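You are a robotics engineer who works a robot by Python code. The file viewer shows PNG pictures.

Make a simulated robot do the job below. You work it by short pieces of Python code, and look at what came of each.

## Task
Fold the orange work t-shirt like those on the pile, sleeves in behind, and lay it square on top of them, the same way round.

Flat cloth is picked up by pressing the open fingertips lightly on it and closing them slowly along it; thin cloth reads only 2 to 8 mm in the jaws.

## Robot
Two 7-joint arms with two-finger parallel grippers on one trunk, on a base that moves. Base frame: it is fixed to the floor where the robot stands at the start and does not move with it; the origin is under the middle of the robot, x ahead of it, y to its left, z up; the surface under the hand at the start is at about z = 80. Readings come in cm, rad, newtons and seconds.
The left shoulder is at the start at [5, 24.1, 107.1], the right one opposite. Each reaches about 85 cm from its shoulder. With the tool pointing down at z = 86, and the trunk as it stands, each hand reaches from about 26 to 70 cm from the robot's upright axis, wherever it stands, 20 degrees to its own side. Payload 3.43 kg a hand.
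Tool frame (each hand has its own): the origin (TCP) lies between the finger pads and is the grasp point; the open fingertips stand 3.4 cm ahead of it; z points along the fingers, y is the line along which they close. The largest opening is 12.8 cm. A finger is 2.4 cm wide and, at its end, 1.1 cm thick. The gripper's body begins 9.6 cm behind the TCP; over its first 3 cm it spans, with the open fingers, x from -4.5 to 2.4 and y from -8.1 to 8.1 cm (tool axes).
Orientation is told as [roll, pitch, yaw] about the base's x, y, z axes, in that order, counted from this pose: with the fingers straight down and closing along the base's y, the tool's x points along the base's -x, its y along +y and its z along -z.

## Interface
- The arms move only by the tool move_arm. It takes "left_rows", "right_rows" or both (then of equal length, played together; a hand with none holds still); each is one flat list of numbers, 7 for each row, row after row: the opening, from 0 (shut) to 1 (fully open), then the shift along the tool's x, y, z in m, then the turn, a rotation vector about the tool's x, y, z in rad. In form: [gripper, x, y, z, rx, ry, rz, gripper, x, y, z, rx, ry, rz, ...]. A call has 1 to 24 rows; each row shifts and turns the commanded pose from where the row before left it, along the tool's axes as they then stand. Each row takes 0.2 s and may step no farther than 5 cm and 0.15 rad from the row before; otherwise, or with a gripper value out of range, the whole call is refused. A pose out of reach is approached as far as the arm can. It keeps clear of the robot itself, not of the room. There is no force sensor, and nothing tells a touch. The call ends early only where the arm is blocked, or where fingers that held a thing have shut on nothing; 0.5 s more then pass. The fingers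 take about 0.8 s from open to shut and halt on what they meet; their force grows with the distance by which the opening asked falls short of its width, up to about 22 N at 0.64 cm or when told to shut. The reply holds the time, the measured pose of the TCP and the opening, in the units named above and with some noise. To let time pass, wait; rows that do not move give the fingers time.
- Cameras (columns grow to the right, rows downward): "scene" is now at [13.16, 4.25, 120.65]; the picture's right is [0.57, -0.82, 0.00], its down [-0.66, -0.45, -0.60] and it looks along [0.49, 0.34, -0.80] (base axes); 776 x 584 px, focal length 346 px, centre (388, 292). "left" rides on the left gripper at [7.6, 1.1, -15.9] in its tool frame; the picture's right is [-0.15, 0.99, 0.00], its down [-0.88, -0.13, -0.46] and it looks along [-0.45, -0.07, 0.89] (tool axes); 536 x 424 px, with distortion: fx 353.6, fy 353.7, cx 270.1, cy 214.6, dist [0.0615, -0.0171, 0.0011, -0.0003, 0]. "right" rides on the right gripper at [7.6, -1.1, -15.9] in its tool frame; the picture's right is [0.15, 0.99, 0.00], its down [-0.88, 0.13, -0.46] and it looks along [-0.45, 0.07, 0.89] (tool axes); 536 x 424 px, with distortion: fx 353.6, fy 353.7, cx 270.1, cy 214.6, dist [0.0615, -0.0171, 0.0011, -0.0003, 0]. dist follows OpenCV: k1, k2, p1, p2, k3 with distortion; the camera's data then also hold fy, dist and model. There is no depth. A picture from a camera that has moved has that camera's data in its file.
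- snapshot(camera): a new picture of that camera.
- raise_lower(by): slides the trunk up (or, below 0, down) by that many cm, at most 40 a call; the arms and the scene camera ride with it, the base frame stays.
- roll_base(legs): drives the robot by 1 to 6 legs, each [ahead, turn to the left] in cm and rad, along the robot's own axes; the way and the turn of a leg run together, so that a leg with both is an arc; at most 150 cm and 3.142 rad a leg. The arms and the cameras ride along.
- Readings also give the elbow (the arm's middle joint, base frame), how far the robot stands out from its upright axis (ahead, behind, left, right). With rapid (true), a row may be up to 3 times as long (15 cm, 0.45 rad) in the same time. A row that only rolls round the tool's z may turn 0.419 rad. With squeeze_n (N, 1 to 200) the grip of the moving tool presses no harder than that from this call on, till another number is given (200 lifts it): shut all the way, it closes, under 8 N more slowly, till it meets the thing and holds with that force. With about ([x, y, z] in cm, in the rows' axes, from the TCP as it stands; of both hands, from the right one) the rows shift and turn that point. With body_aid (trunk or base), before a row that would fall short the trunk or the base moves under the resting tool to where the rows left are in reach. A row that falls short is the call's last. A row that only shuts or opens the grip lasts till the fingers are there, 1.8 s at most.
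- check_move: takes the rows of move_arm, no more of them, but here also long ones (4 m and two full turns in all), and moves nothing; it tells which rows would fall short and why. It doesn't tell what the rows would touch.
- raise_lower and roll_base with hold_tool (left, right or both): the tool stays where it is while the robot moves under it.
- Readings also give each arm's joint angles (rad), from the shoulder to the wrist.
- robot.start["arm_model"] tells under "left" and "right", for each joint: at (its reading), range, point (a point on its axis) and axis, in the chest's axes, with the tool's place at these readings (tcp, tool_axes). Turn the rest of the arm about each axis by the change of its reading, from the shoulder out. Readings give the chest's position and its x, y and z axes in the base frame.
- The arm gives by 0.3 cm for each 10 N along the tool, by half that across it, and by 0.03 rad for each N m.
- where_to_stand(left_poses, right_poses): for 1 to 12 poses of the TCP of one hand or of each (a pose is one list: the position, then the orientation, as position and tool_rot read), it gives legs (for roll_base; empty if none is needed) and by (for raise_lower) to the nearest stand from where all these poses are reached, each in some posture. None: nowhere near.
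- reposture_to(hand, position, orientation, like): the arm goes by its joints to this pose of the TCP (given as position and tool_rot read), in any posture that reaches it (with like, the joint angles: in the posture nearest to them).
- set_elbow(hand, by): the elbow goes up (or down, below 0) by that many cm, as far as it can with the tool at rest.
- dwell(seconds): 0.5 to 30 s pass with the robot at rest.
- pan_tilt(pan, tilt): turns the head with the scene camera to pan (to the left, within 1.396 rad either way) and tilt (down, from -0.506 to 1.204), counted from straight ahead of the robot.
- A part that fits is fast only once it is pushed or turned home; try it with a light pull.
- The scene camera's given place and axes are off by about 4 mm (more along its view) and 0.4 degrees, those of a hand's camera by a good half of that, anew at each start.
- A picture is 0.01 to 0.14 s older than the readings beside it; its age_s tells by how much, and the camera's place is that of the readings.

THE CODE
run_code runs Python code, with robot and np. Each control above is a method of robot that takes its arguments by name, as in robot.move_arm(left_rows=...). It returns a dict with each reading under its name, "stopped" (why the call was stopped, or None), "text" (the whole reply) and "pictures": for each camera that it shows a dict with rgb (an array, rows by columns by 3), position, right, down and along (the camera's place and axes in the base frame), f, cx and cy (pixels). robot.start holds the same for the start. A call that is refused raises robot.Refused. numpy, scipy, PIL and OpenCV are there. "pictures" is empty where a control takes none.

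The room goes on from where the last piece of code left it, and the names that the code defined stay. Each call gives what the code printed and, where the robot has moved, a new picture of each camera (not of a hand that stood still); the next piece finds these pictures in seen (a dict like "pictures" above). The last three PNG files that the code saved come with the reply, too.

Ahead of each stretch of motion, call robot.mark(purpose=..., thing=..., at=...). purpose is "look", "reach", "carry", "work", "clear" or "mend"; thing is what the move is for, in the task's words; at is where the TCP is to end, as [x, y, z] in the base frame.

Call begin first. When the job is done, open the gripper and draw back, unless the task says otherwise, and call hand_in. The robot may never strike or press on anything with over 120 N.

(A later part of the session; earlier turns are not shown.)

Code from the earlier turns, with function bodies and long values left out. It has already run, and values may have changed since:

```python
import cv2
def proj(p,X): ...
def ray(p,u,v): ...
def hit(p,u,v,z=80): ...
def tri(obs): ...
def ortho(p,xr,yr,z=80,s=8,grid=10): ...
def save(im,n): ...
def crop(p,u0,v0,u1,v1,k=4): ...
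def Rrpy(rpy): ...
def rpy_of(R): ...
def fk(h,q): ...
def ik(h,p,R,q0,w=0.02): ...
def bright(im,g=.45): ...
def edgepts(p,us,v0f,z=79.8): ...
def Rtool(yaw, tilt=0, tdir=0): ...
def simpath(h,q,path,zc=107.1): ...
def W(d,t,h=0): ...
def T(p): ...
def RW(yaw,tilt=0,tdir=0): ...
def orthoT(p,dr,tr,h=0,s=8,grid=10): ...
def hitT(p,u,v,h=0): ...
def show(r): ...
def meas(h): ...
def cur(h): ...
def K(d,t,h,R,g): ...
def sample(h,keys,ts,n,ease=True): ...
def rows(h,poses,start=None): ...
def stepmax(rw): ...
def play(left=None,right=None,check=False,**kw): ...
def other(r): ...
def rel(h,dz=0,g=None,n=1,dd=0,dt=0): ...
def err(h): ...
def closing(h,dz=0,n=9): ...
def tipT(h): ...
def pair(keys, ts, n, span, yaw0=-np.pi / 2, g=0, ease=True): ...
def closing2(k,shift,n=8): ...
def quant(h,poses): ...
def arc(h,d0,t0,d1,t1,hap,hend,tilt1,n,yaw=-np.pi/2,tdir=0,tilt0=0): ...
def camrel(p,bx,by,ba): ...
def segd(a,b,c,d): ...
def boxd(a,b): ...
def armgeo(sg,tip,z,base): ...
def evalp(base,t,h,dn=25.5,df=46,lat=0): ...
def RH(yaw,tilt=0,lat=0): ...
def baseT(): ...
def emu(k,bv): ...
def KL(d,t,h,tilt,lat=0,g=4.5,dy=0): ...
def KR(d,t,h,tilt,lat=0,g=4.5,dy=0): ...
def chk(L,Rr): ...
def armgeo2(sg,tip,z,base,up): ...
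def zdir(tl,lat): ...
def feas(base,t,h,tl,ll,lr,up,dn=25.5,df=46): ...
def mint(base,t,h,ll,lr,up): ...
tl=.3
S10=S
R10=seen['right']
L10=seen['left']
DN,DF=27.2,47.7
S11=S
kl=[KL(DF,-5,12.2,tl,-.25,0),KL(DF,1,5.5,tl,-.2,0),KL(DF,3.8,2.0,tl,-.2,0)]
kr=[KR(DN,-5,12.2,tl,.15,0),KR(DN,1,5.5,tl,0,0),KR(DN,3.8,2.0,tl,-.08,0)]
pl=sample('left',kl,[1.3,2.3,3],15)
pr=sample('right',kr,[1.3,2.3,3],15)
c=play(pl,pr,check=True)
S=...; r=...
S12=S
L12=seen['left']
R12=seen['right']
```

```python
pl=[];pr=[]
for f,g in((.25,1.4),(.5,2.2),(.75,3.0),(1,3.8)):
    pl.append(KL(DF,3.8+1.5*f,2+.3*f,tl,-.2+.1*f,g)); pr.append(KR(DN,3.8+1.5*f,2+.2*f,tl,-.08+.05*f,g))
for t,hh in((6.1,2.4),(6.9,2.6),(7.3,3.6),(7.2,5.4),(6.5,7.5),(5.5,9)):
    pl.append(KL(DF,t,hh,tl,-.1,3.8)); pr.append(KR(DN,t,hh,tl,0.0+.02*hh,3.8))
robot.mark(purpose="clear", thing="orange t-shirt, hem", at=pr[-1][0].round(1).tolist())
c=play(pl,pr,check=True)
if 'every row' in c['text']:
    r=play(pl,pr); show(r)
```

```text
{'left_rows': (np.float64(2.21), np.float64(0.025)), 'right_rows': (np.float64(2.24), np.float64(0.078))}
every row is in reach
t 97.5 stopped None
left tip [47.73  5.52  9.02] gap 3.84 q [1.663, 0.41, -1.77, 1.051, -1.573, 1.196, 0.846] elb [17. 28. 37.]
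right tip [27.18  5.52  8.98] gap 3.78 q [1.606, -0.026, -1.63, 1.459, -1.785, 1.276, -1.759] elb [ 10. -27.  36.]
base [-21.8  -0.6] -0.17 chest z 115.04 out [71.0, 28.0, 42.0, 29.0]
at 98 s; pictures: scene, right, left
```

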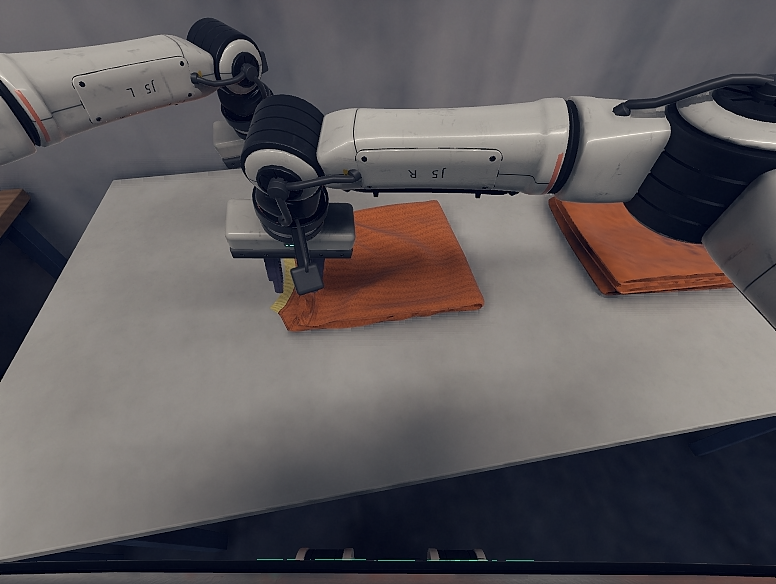

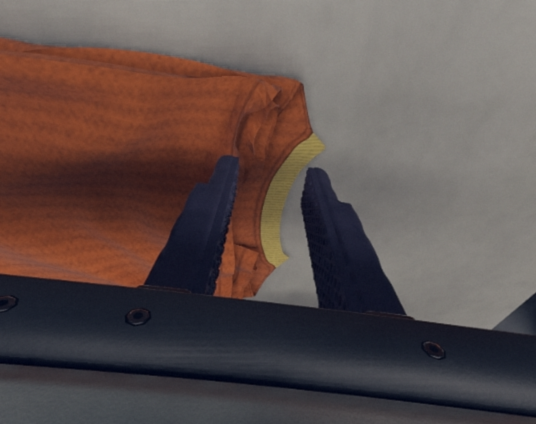

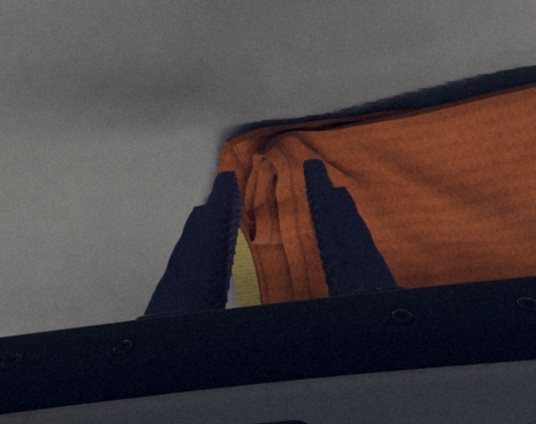

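```python
S13=seen['scene'];L13=seen['left'];R13=seen['right']
save(np.hstack([bright(crop(L13,190,100,370,320,3),.65),bright(crop(R13,180,50,360,270,3),.65)]),'a.png')
save(np.vstack([np.hstack([bright(orthoT(p,(20,55),(-30,15),h=1.2,s=12,grid=5),.8) for p in pp]) for pp in((S13,R13),(L13,L13))]),'b.png')
save(bright(crop(S13,260,190,500,345,4),.75),'c.png')
```

```text
at 98 s; pictures: a.png, b.png, c.png
```

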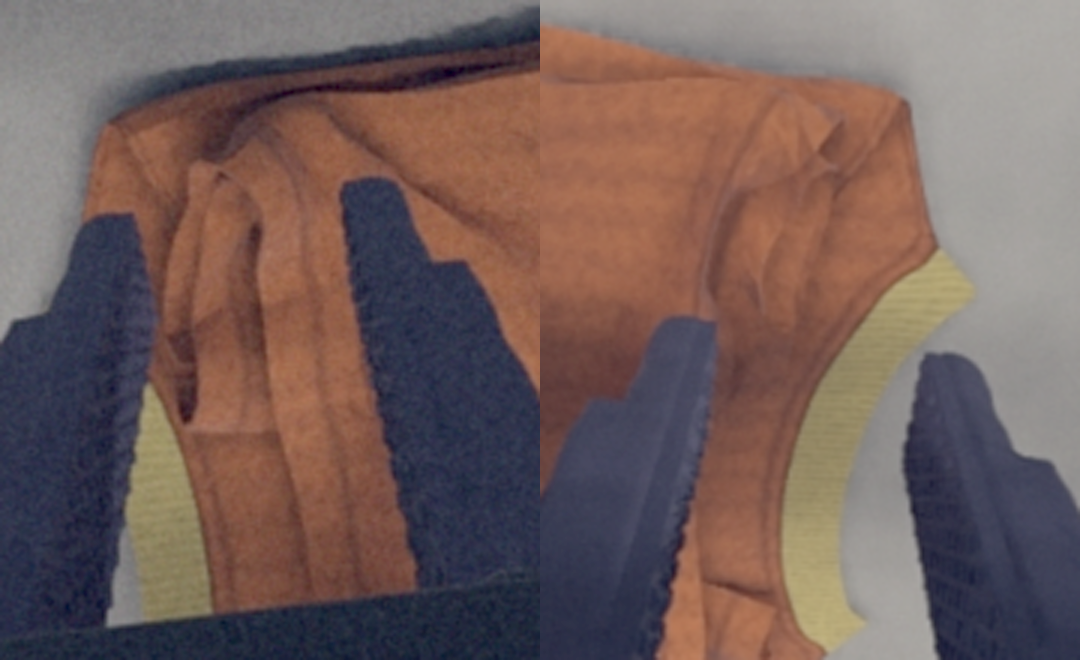

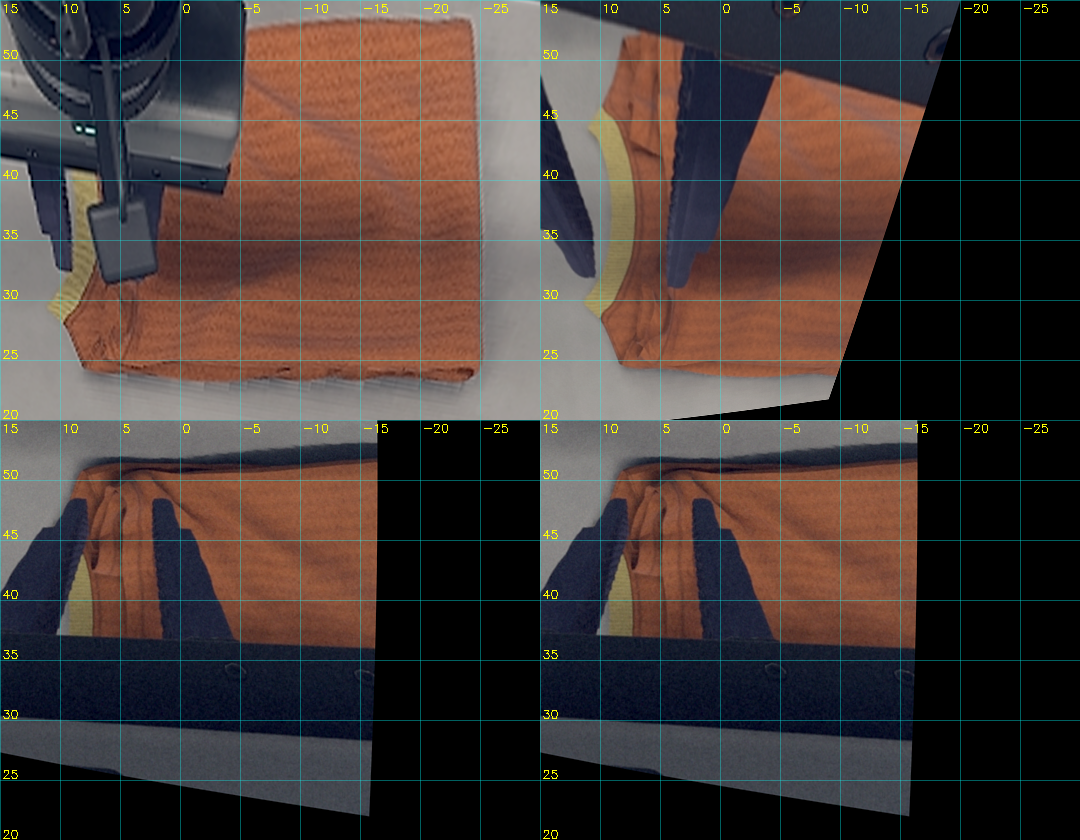

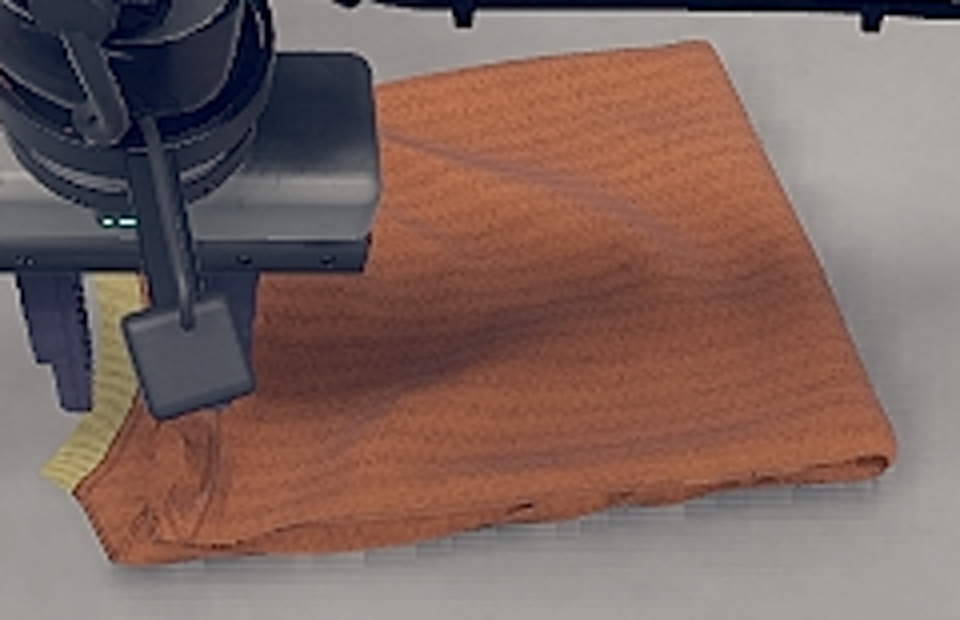

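```python
b=baseT(); BV=(b[0],b[1],-.82); tl=.32
DN,DF=27.6,48.8
L=[KL(DF,-22,9,tl,.1,5.5),KL(DF,-22,.6,tl,.1,5.5),KL(DF,-20,.6,tl,.2,0),KL(DF-1,-19,15,tl,-.1,0),KL(DF-2,-18,33,tl+.05,-.25,0)]
Rr=[KR(DN,-22.7,9,tl,.1,5.5),KR(DN,-22.7,.6,tl,.1,5.5),KR(DN,-20.7,.6,tl,.2,0),KR(DN-1,-19.7,15,tl+.05,.25,0),KR(DN-2,-18.7,33,tl+.1,.3,0)]
for hd in(-.75,-.82):
    BV=(b[0],b[1],hd); print(hd,chk([emu(k,BV) for k in L],[emu(k,BV) for k in Rr]))
```

```text
-0.75 every row is in reach
-0.82 every row is in reach
at 98 s; pictures: scene
```

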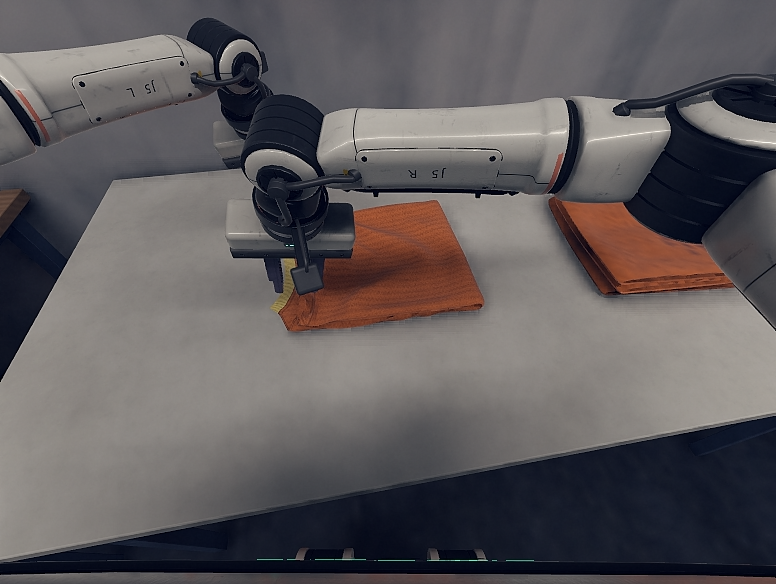

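```python
BV=(b[0],b[1],-.76)
robot.mark(purpose="reach", thing="folded orange t-shirt, both corners of the folded end", at=KR(DN,-22.7,.6,tl,.1)[0].round(1).tolist())
pl=quant('left',sample('left',[emu(KL(DF,-22,8.5,tl,.1,5.8),BV)],[1],8)); pr=quant('right',sample('right',[emu(KR(DN,-22.7,8.5,tl,.1,5.8),BV)],[1],8))
c=play(pl,pr,check=True)
if 'every row' in c['text']:
    r=play(pl,pr); show(r)
    if not r['stopped']:
        r=other(robot.roll_base(legs=[[0,-0.59]])); show(r)
```

```text
{'left_rows': (np.float64(2.31), np.float64(0.101)), 'right_rows': (np.float64(0.88), np.float64(0.096))}
every row is in reach
t 99.6 stopped None
left tip [48.78 20.88  8.5 ] gap 5.84 q [1.7, 0.428, -1.925, 0.876, -1.623, 1.391, 1.203] elb [17. 29. 38.]
right tip [31.55  8.54  8.41] gap 5.78 q [1.559, -0.154, -1.59, 1.086, -1.639, 1.223, -2.637] elb [ 10. -24.  35.]
base [-21.8  -0.6] -0.17 chest z 114.97 out [72.0, 28.0, 42.0, 30.0]
t 102.0 stopped None
left tip [ 48.77 -21.9    8.51] gap 5.84 q [1.7, 0.431, -1.925, 0.88, -1.625, 1.389, 1.204] elb [27.  2. 38.]
right tip [ 27.57 -22.62   8.41] gap 5.78 q [1.559, -0.154, -1.592, 1.089, -1.641, 1.222, -2.632] elb [ -8. -37.  35.]
base [-22.   -0.6] -0.756 chest z 114.97 out [71.0, 28.0, 42.0, 30.0]
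at 102 s; pictures: scene, right, left
```

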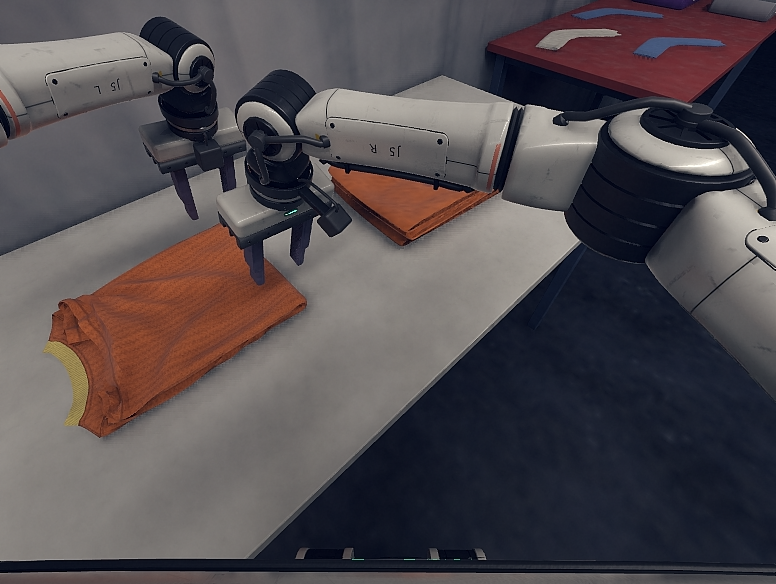

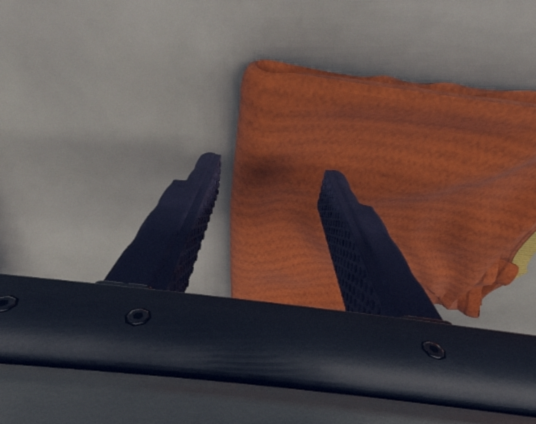

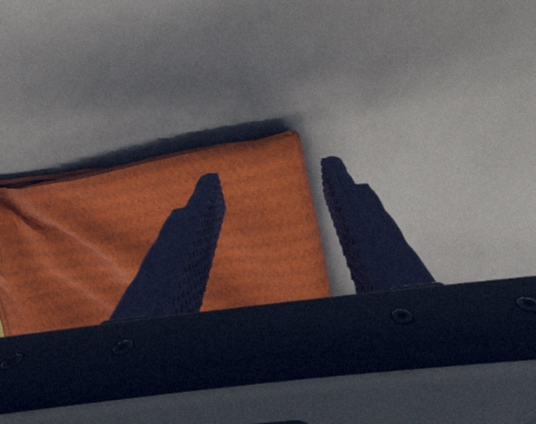

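```python
S14=seen['scene'];L14=seen['left'];R14=seen['right']
for nm,obs in{'near corner':[(R14,254,62),(S14,306,304),(S13,483,305)],'far corner':[(L14,296,132),(S13,436,201)],'hem curl far':[(S14,60,302),(R14,474,316),(L13,257,157)]}.items():
    a,b_=tri(obs);print(nm,T(a).round(2),b_)
print('near edge',[hitT(R14,*uv,1.0).round(2) for uv in((242,90),(239,120),(232,200))],'side',hitT(R14,300,66,.8).round(2))
print('far edge',[hitT(L14,*uv,1.0).round(2) for uv in((303,150),(309,185),(325,270))],'side',hitT(L14,250,138,1.3).round(2))
save(bright(crop(S14,30,210,320,450,3),.75),'a.png')
```

```text
near corner [ 23.33 -24.13   1.96] [0.24, 0.27, 0.17]
far corner [ 51.79 -23.47   2.11] [0.1, 0.1]
hem curl far [49.42  5.53  3.92] [0.34, 0.35, 0.44]
near edge [array([ 25.94, -24.56,   1.  ]), array([ 28.27, -24.58,   1.  ]), array([ 36.41, -24.55,   1.  ])] side [ 23.92 -20.89   0.8 ]
far edge [array([ 50.48, -23.67,   1.  ]), array([ 47.73, -23.81,   1.  ]), array([ 40.72, -24.26,   1.  ])] side [ 51.96 -19.73   1.3 ]
at 102 s; pictures: a.png
```

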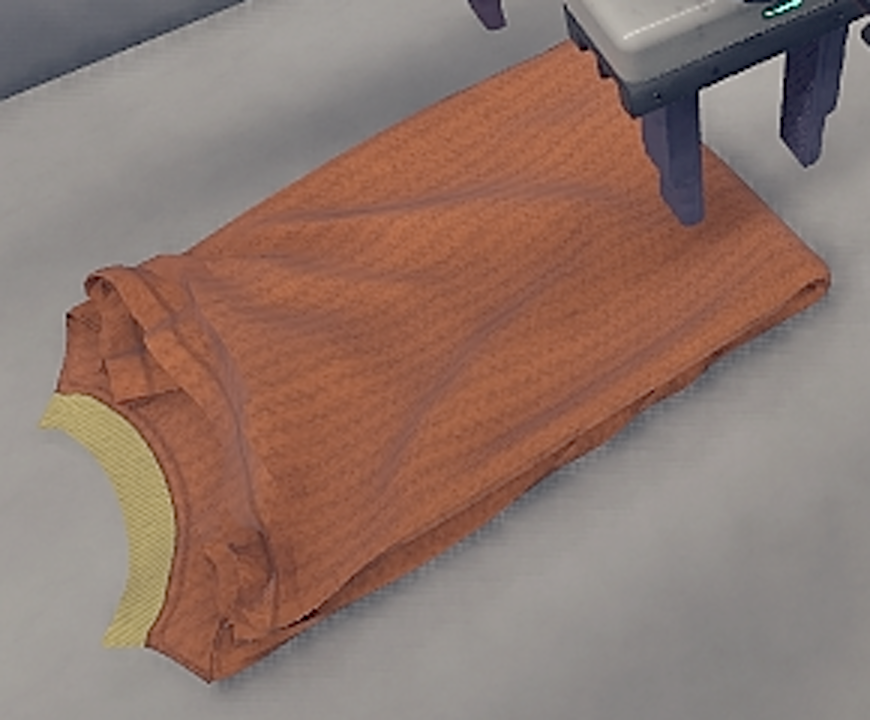

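```python
DN,DF=27.2,48.7; TN,TF=-22.6,-21.8
pl=sample('left',[KL(DF,TF,3.6,tl,.09),KL(DF,TF,.58,tl,.09)],[.5,1],9); pr=sample('right',[KR(DN,TN,3.6,tl,.09),KR(DN,TN,.58,tl,.09)],[.5,1],9)
pl=[(p,R,5.2) for p,R,_ in pl]; pr=[(p,R,5.2) for p,R,_ in pr]
r=play(pl,pr); show(r); print(err('left'),err('right'))
```

```text
t 104.1 stopped None
left tip [ 48.69 -21.83   0.91] gap 5.25 q [1.566, 0.415, -1.941, 0.845, -1.667, 1.257, 1.239] elb [27.  1. 34.]
right tip [ 27.15 -22.59   0.87] gap 5.17 q [1.433, -0.155, -1.677, 1.068, -1.717, 1.101, -2.632] elb [ -9. -37.  31.]
base [-22.   -0.6] -0.756 chest z 114.99 out [71.0, 28.0, 42.0, 30.0]
0.33 0.29
at 104 s; pictures: scene, right, left
```

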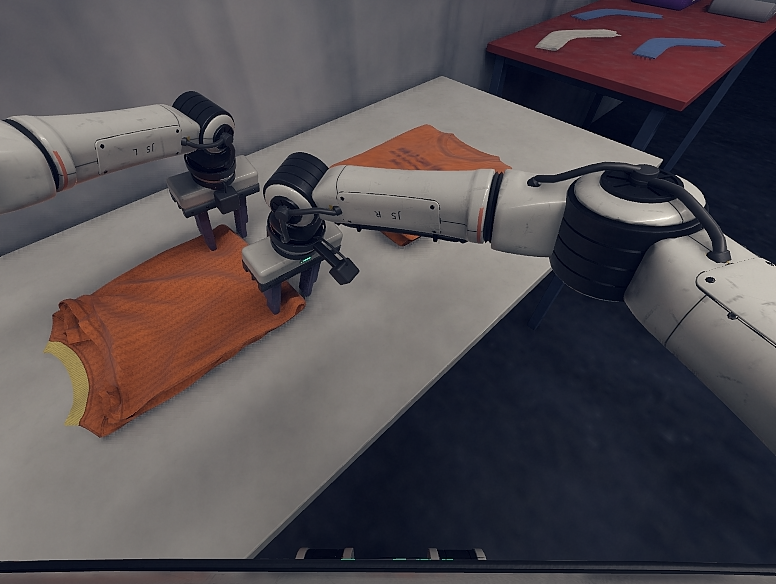

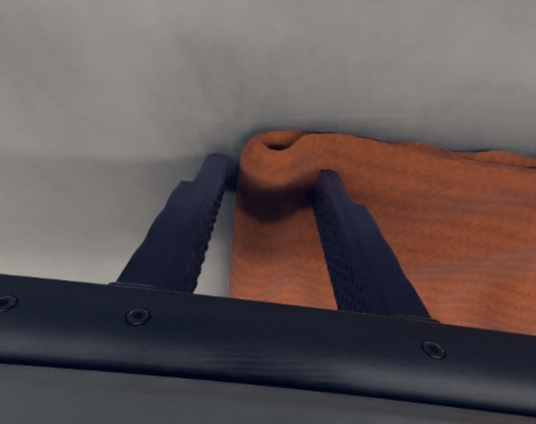

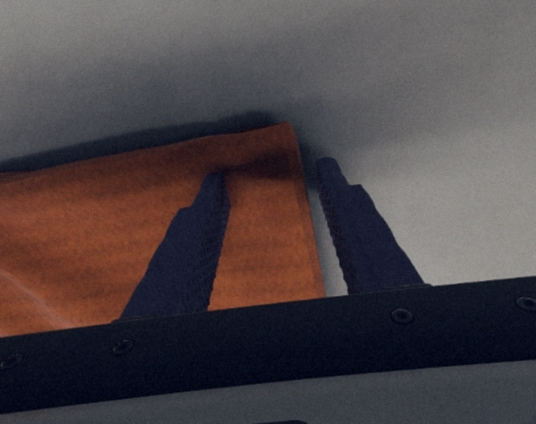

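```python
n=10; pl=[];pr=[]
for i in range(n+3):
    g=max(0,5.2*(1-(i+1)/n)); gp=max(1.3,5.2*(1-max(0,i+.2)/n))   # the arm's shift trails the jaws' order by about a row
    f=(5.2-gp)/3.9; lat=.09+.08*f; hh=1.14-lat*(gp/2+.2)-.29
    pl.append(KL(DF,TF+(5.2-gp)/2,hh,tl,lat,g)); pr.append(KR(DN,TN+(5.2-gp)/2,hh,tl,lat,g))
c=play(pl,pr,check=True)
if 'every row' in c['text']:
    r=play(pl,pr); show(r); print(err('left'),err('right'))
    P=[robot.snapshot(camera=c_)['pictures'][c_] for c_ in('left','right')]
    save(np.hstack([bright(crop(p,200,90,350,240,4),.6) for p in P]),'a.png')
```

```text
{'left_rows': (np.float64(0.23), np.float64(0.011)), 'right_rows': (np.float64(0.23), np.float64(0.011))}
every row is in reach
t 107.4 stopped None
left tip [ 48.62 -20.     1.06] gap 0.83 q [1.574, 0.415, -1.962, 0.852, -1.676, 1.312, 1.227] elb [27.  2. 34.]
right tip [ 27.28 -20.81   1.07] gap 0.94 q [1.415, -0.154, -1.653, 1.075, -1.695, 1.08, -2.623] elb [ -9. -37.  30.]
base [-22.   -0.6] -0.756 chest z 114.97 out [71.0, 28.0, 42.0, 30.0]
0.35 0.35
at 107 s; pictures: scene, right, left, a.png
```

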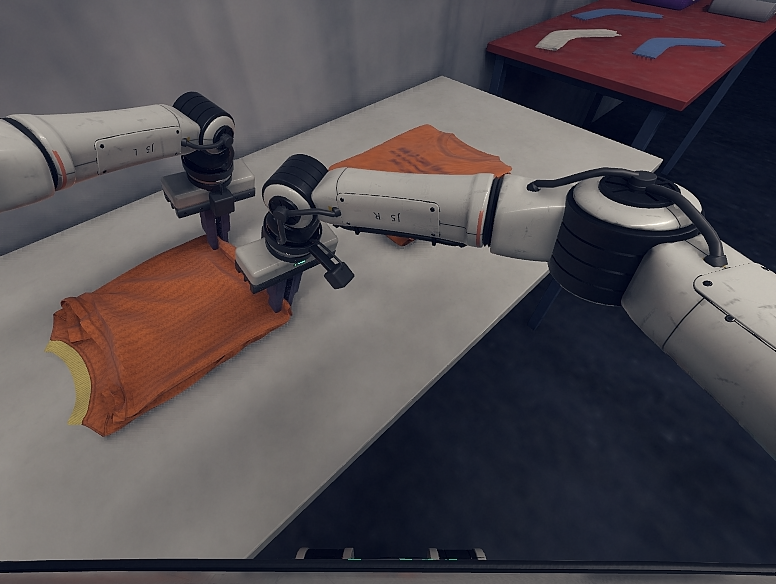

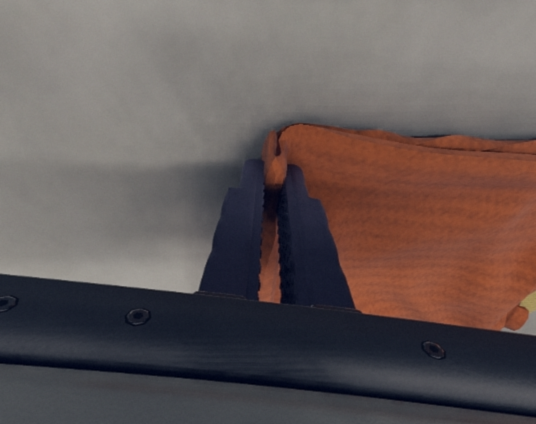

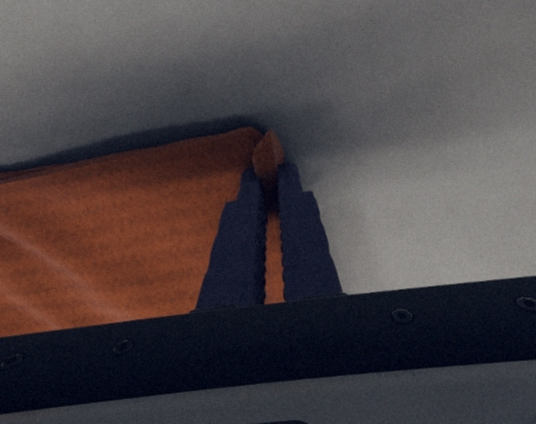

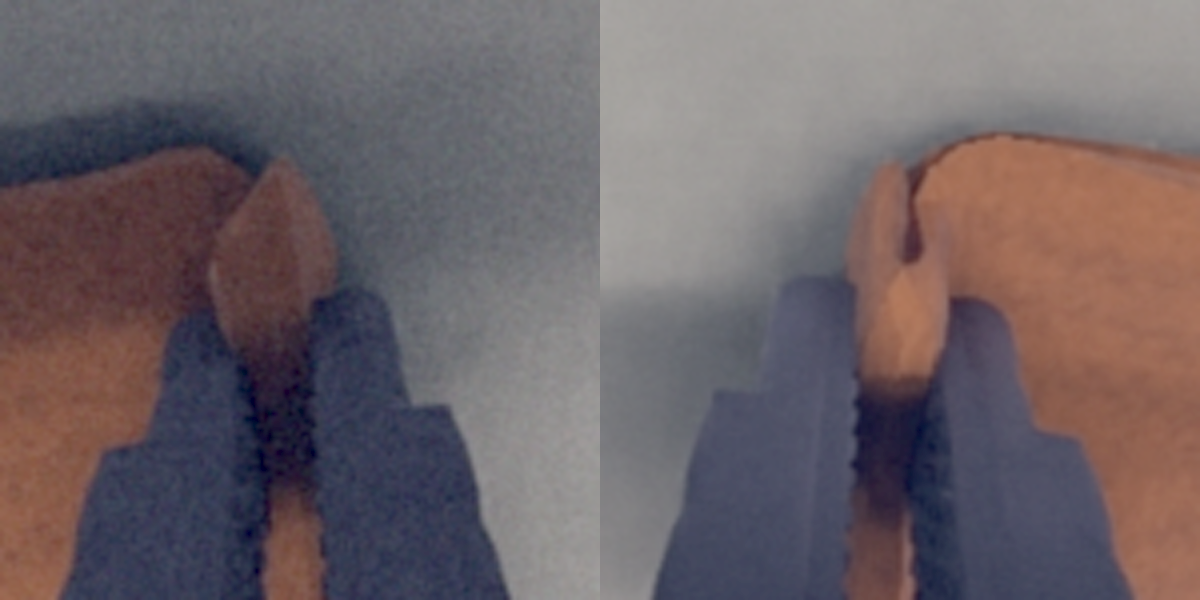

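```python
kl=[KL(48.5,-19.3,5,tl,.06,0),KL(48,-18,16,tl,-.12,0),KL(47,-17.5,32.5,tl+.02,-.25,0)]
kr=[KR(27.1,-20,5,tl,.2,0),KR(26.6,-18.6,16,tl+.02,.25,0),KR(25.6,-18,32.5,tl+.06,.28,0)]
pl=sample('left',kl,[.6,1.6,3.2],20); pr=sample('right',kr,[.6,1.6,3.2],20)
robot.mark(purpose="carry", thing="folded orange t-shirt, onto the pile, chest up and collar the same way", at=KR(25,-51,7,tl)[0].round(1).tolist())
c=play(pl,pr,check=True)
if 'every row' in c['text']:
    r=play(pl,pr); show(r); print(r['trunk travel left (down, up)'])
```

```text
{'left_rows': (np.float64(2.46), np.float64(0.038)), 'right_rows': (np.float64(2.44), np.float64(0.011))}
every row is in reach
t 112.0 stopped None
left tip [ 46.96 -17.51  32.54] gap 0.8 q [2.103, 0.785, -1.714, 1.244, -1.529, 1.566, 1.237] elb [27. 15. 47.]
right tip [ 25.56 -17.96  32.53] gap 0.82 q [1.894, -0.148, -1.262, 1.026, -1.368, 1.485, -2.581] elb [-10. -36.  45.]
base [-22.   -0.6] -0.756 chest z 114.96 out [64.0, 28.0, 51.0, 30.0]
[-32.1, 8.0]
at 112 s; pictures: scene, right, left
```

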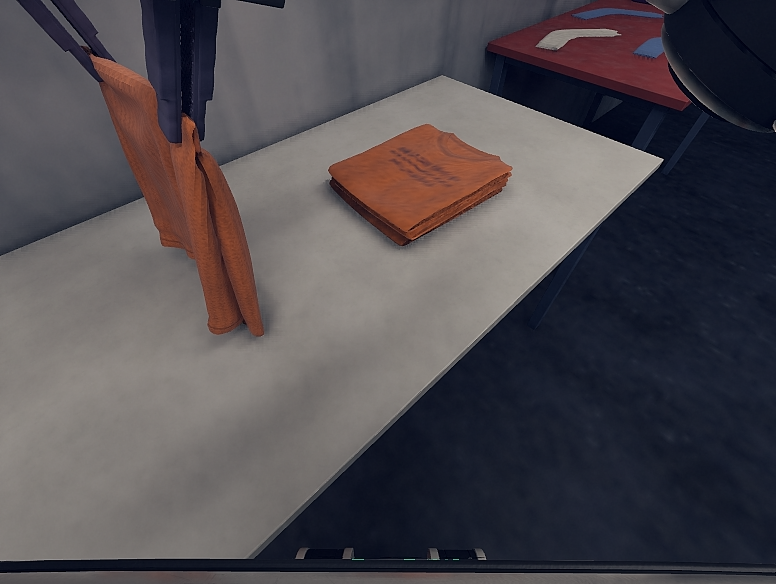

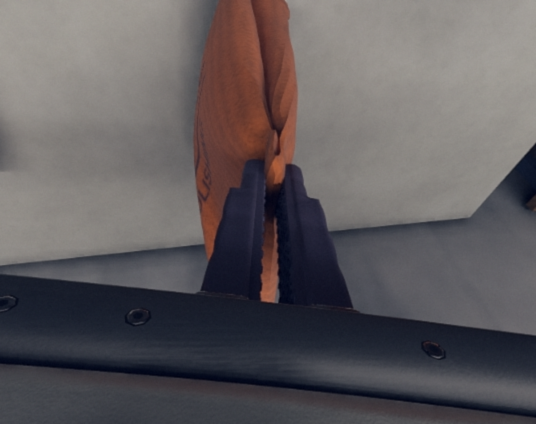

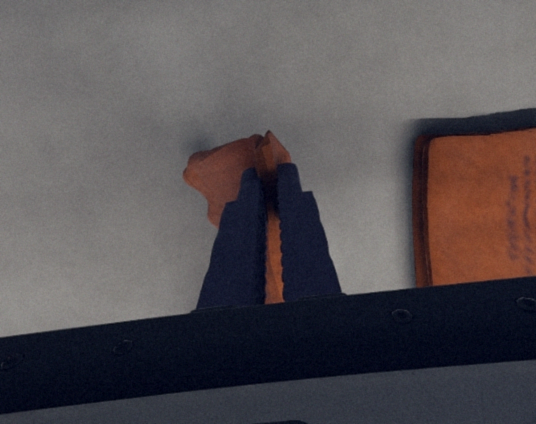

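```python
S15=seen['scene'];L15=seen['left'];R15=seen['right']
# height of the pile's top from the match of its print between two far-apart views
def gray(p,h): return orthoT(p,(37,46),(-68,-58),h=h,s=10,grid=0).astype(float).mean(2)
for h in np.arange(3.5,6.1,.5):
    a,b_,c_=gray(S15,h),gray(L10,h),gray(R10,h)
    hp=lambda x:(x-cv2.GaussianBlur(x,(0,0),12))
    a,b_,c_=[hp(cv2.GaussianBlur(x,(0,0),2)) for x in(a,b_,c_)]
    print(h,round(np.corrcoef(a.ravel(),b_.ravel())[0,1],2),round(np.corrcoef(c_.ravel(),b_.ravel())[0,1],2))
save(np.hstack([bright(orthoT(p,(17,56),(-88,-42),h=4.7,s=12,grid=5),.8) for p in(S15,L15)]),'a.png')
print('near shoulder/hem corners',hitT(S15,258,336,4.3).round(1),hitT(S15,212,333,6).round(1))
```

```text
3.5 -0.28 0.4
4.0 -0.23 0.41
4.5 -0.03 0.41
5.0 0.57 0.55
5.5 0.65 0.7
6.0 0.44 0.64
near shoulder/hem corners [ 21.3 -14.8   4.3] [ 25. -10.   6.]
at 112 s; pictures: a.png
```

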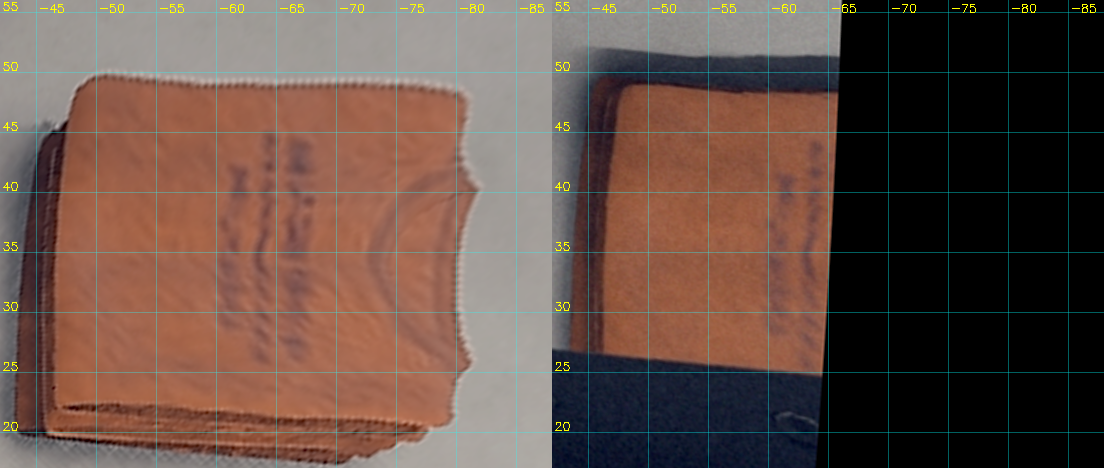

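```python
r=other(robot.raise_lower(by=7.5)); show(r)
BV=(-22,-46,-.82)
def LL(t,h,tilt,lat,g=0,dc=0): return KL(46.3-(0.03*(-50.5-t))+dc,t-.75,h,tilt,lat,g,dy=-.05)
def RR(t,h,tilt,lat,g=0,dc=0): return KR(24.9-(0.03*(-50.5-t))+dc,t+.75,h,tilt,lat,g,dy=-.05)
L=[LL(-82,40,.45,-.42),LL(-80.5,36,.42,-.42),LL(-72,28.5,.36,-.4),LL(-62,19.5,.32,-.4)]
Rr=[RR(-82,40,.45,-.02),RR(-80.5,36,.42,-.02),RR(-72,28.5,.36,.1),RR(-62,19.5,.32,.25)]
A=[emu(k,BV) for k in L];B=[emu(k,BV) for k in Rr]
print(chk(A,B))
for hd in(-.3,-.2):
  bv=(-22,-46,hd)
  print(hd,chk(A+[emu(L[-1],(-22,-46,a)) for a in(-.6,-.4,hd)]+[emu(k,bv) for k in(LL(-55,12,.32,-.45),LL(-50.5,7.5,.32,-.5),LL(-46,9,.32,-.5))],
            B+[emu(Rr[-1],(-22,-46,a)) for a in(-.6,-.4,hd)]+[emu(k,bv) for k in(RR(-55,12,.32,-.1),RR(-50.5,7.5,.32,-.35),RR(-46,9,.32,-.3))]))
```

```text
t 114.2 stopped None
left tip [ 47.01 -17.51  39.92] gap 0.8 q [2.124, 0.782, -1.751, 1.243, -1.508, 1.55, 1.237] elb [27. 15. 54.]
right tip [ 25.57 -18.05  39.9 ] gap 0.82 q [1.894, -0.145, -1.264, 1.03, -1.367, 1.484, -2.581] elb [-10. -36.  53.]
base [-22.   -0.6] -0.756 chest z 122.4 out [64.0, 28.0, 51.0, 30.0]
every row is in reach
-0.3 right hand would fall short: row 10 (row 10: the arm would meet the robot's body; short by 4.6 cm and 0.052 rad; no clear posture reaches the last pose from here; it does with the tool turned by [0.244, -0.017, 0.087] rad about the base axes; with body_aid the robot looks for a place from which the rows are in reach)
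-0.2 every row is in reach
at 114 s; pictures: scene, right, left
```

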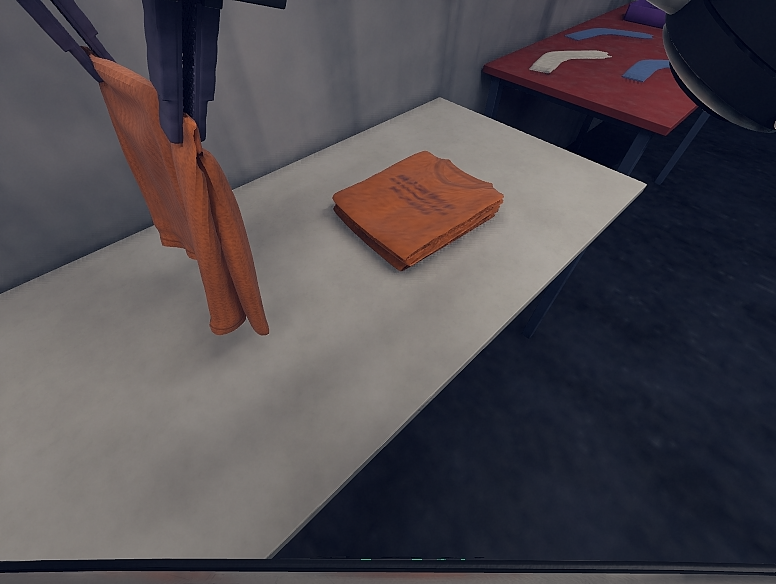

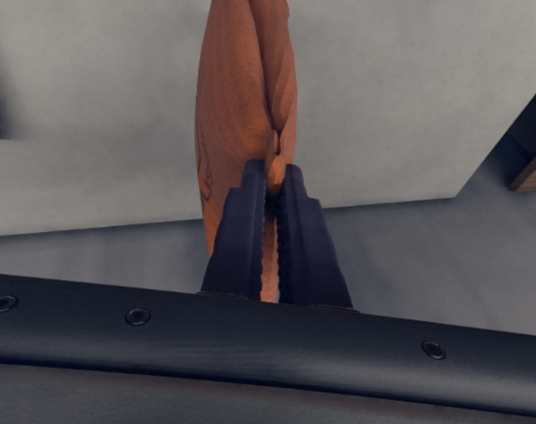

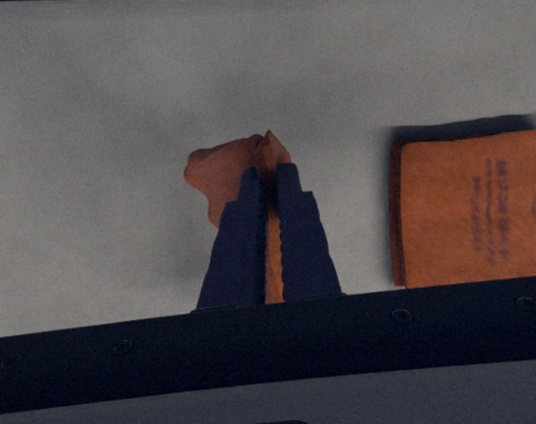

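```python
pl=sample('left',[emu(LL(-82,41,.46,-.42),BV)],[1],12); pr=sample('right',[emu(RR(-82,41,.46,-.02),BV)],[1],12)
legs=[[-8,-.45],[4,-.365],[39,0],[10,.75]]
x,y,a=baseT()
for sdist,da in legs:
    ch=sdist*(np.sinc(da/2/np.pi)); x+=ch*np.cos(a+da/2); y+=ch*np.sin(a+da/2); a+=da; print(round(x,1),round(y,1),round(a,3))
c=play(pl,pr,check=True)
if 'every row' in c['text']:
    r=play(pl,pr); show(r)
    if not r['stopped']:
        r=other(robot.roll_base(legs=legs[:3])); show(r)
```

```text
-26.4 6.0 -1.206
-25.7 2.0 -1.571
-25.7 -37.0 -1.571
-22.1 -46.1 -0.821
{'left_rows': (np.float64(1.65), np.float64(0.022)), 'right_rows': (np.float64(1.53), np.float64(0.031))}
every row is in reach
t 117.7 stopped None
left tip [ 47.55 -32.98  41.07] gap 0.78 q [2.018, 0.401, -1.733, 0.902, -1.618, 1.342, 1.374] elb [25.  3. 55.]
right tip [ 26.21 -32.84  41.08] gap 0.82 q [1.932, 0.003, -1.342, 0.993, -1.499, 1.506, -2.869] elb [-13. -40.  54.]
base [-22.   -0.6] -0.756 chest z 122.4 out [74.0, 28.0, 41.0, 29.0]
t 122.7 stopped None
left tip [  -1.2  -110.45   41.16] gap 0.78 q [2.018, 0.408, -1.731, 0.911, -1.618, 1.339, 1.375] elb [  9. -69.  55.]
right tip [-15.77 -94.87  41.11] gap 0.78 q [1.932, 0.003, -1.342, 0.997, -1.499, 1.504, -2.869] elb [-48. -72.  54.]
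base [-25.4 -37.4] -1.569 chest z 122.4 out [74.0, 28.0, 41.0, 30.0]
at 123 s; pictures: scene, right, left
```

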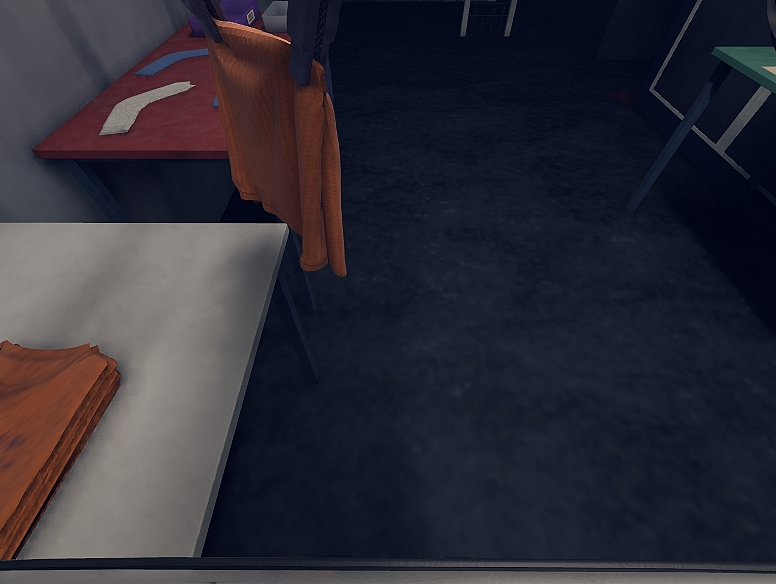

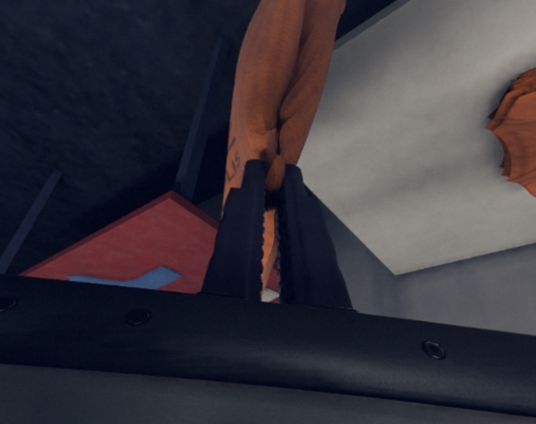

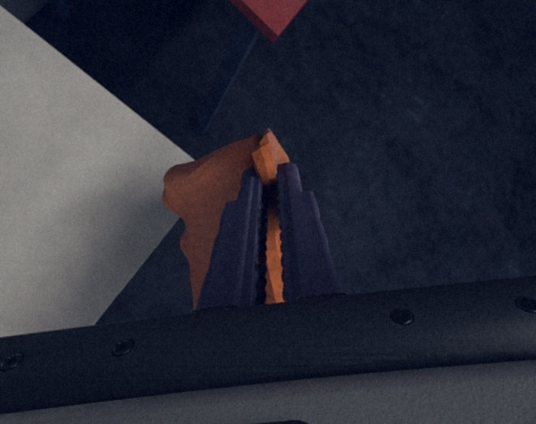

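```python
S16=seen['scene']
r=other(robot.roll_base(legs=[[9.4,.749]])); show(r)
```

```text
t 127.7 stopped None
left tip [ 45.11 -83.28  41.06] gap 0.78 q [2.018, 0.408, -1.731, 0.915, -1.621, 1.339, 1.384] elb [ 25. -46.  55.]
right tip [ 23.89 -81.73  41.03] gap 0.78 q [1.932, 0.003, -1.344, 0.995, -1.499, 1.504, -2.866] elb [-16. -86.  54.]
base [-22.2 -45.7] -0.822 chest z 122.4 out [74.0, 28.0, 41.0, 29.0]
at 128 s; pictures: scene, right, left
```

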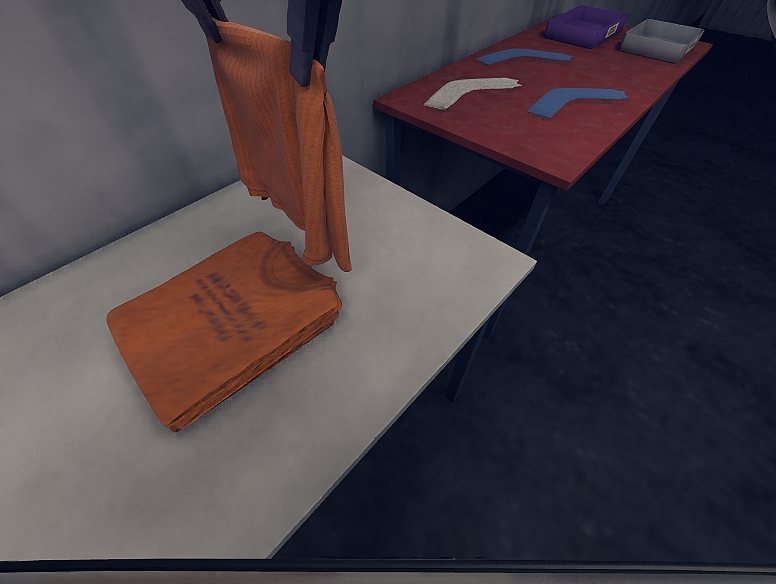

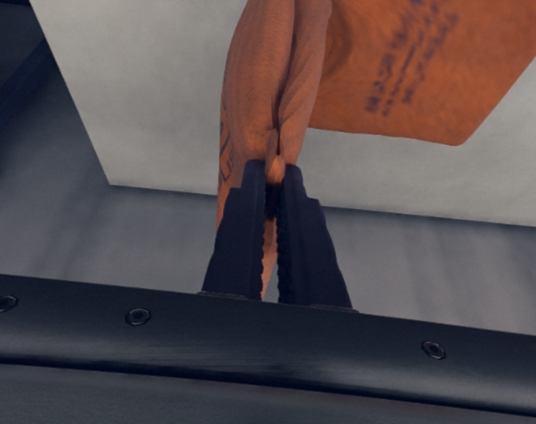

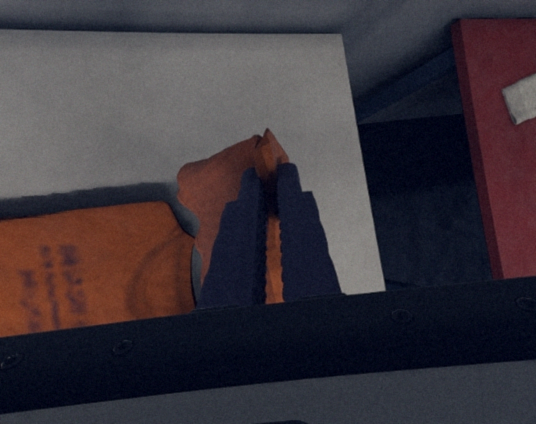

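```python
S17=seen['scene'];L17=seen['left'];R17=seen['right']
for nm,obs in{'hem far corner':[(S17,249,194),(L17,180,170)],'pile near-left top':[(S17,170,425),(S11,621,284)],'pile collar far':[(S17,289,242),(S11,721,195),(L10,444,213)]}.items():
    a,b_=tri(obs);print(nm,T(a).round(2),b_)
for hh in(10,12,14): print(hh,'near shoulder',hitT(S17,350,271,hh).round(1),'near hem',hitT(S17,315,265,hh).round(1),'mid',hitT(S17,265,200,hh).round(1))
save(np.hstack([bright(orthoT(p,(15,56),(-90,-42),h=4.7,s=11,grid=5),.8) for p in(S17,S16)]),'a.png')
save(bright(crop(S17,190,10,380,330,3),.75),'b.png')
```

```text
hem far corner [ 51.06 -81.79  11.75] [0.19, 0.19]
pile near-left top [ 21.93 -47.1    4.62] [0.01, 0.01]
pile collar far [ 41.17 -82.7    3.9 ] [0.08, 0.11, 0.07]
10 near shoulder [ 20.8 -82.5  10. ] near hem [ 26.5 -79.2  10. ] mid [ 49.2 -84.1  10. ]
12 near shoulder [ 19.4 -81.4  12. ] near hem [ 24.9 -78.2  12. ] mid [ 46.5 -82.9  12. ]
14 near shoulder [ 18.  -80.3  14. ] near hem [ 23.2 -77.3  14. ] mid [ 43.8 -81.8  14. ]
at 128 s; pictures: a.png, b.png
```

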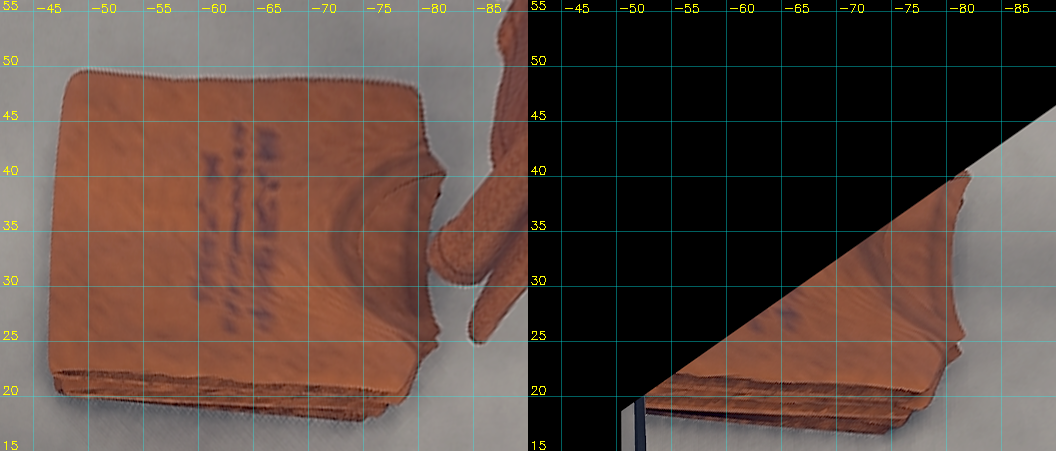

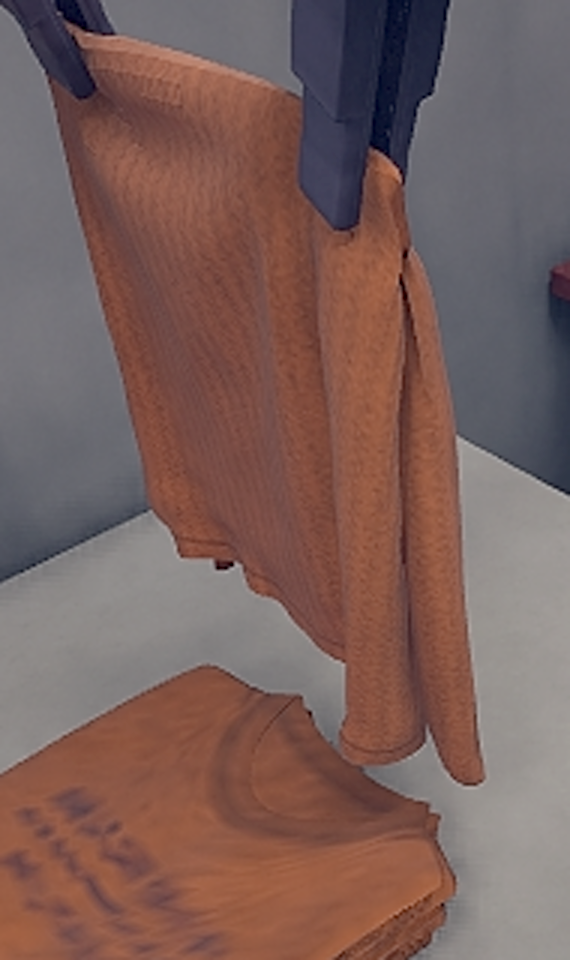

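```python
kl=[LL(-84.3,37,.44,-.46,dc=-.6),LL(-84.3,32,.42,-.46,dc=-.7),LL(-77,29.8,.33,-.42,dc=-.6),LL(-68,25,.3,-.4,dc=-.4),LL(-61,19.3,.3,-.4,dc=-.2)]
kr=[RR(-85,37,.42,-.05,dc=-.6),RR(-85,32,.38,-.05,dc=-.7),RR(-77.4,29.8,.32,.02,dc=-.6),RR(-68,25,.3,.15,dc=-.4),RR(-61,19.3,.3,.27,dc=-.2)]
ts=[.8,1.5,2.5,3.6,4.6]
pl=sample('left',kl,ts,24); pr=sample('right',kr,ts,24)
c=play(pl,pr,check=True)
if 'every row' in c['text']:
    r=play(pl,pr); show(r)
    S=robot.snapshot(camera='scene')['pictures']['scene']; save(bright(orthoT(S,(15,56),(-90,-42),h=6,s=12,grid=5),.8),'a.png')
```

```text
{'left_rows': (np.float64(2.44), np.float64(0.025)), 'right_rows': (np.float64(2.5), np.float64(0.03))}
every row is in reach
t 135.4 stopped None
left tip [ 45.78 -61.8   19.32] gap 0.78 q [1.78, 1.215, -1.815, 1.716, -1.73, 1.066, 1.389] elb [ 28. -23.  45.]
right tip [ 24.38 -60.3   19.28] gap 0.77 q [1.555, -0.227, -1.494, 1.185, -1.564, 1.239, -2.473] elb [-10. -82.  42.]
base [-22.2 -45.8] -0.822 chest z 122.5 out [59.0, 28.0, 59.0, 30.0]
at 135 s; pictures: scene, right, left, a.png
```

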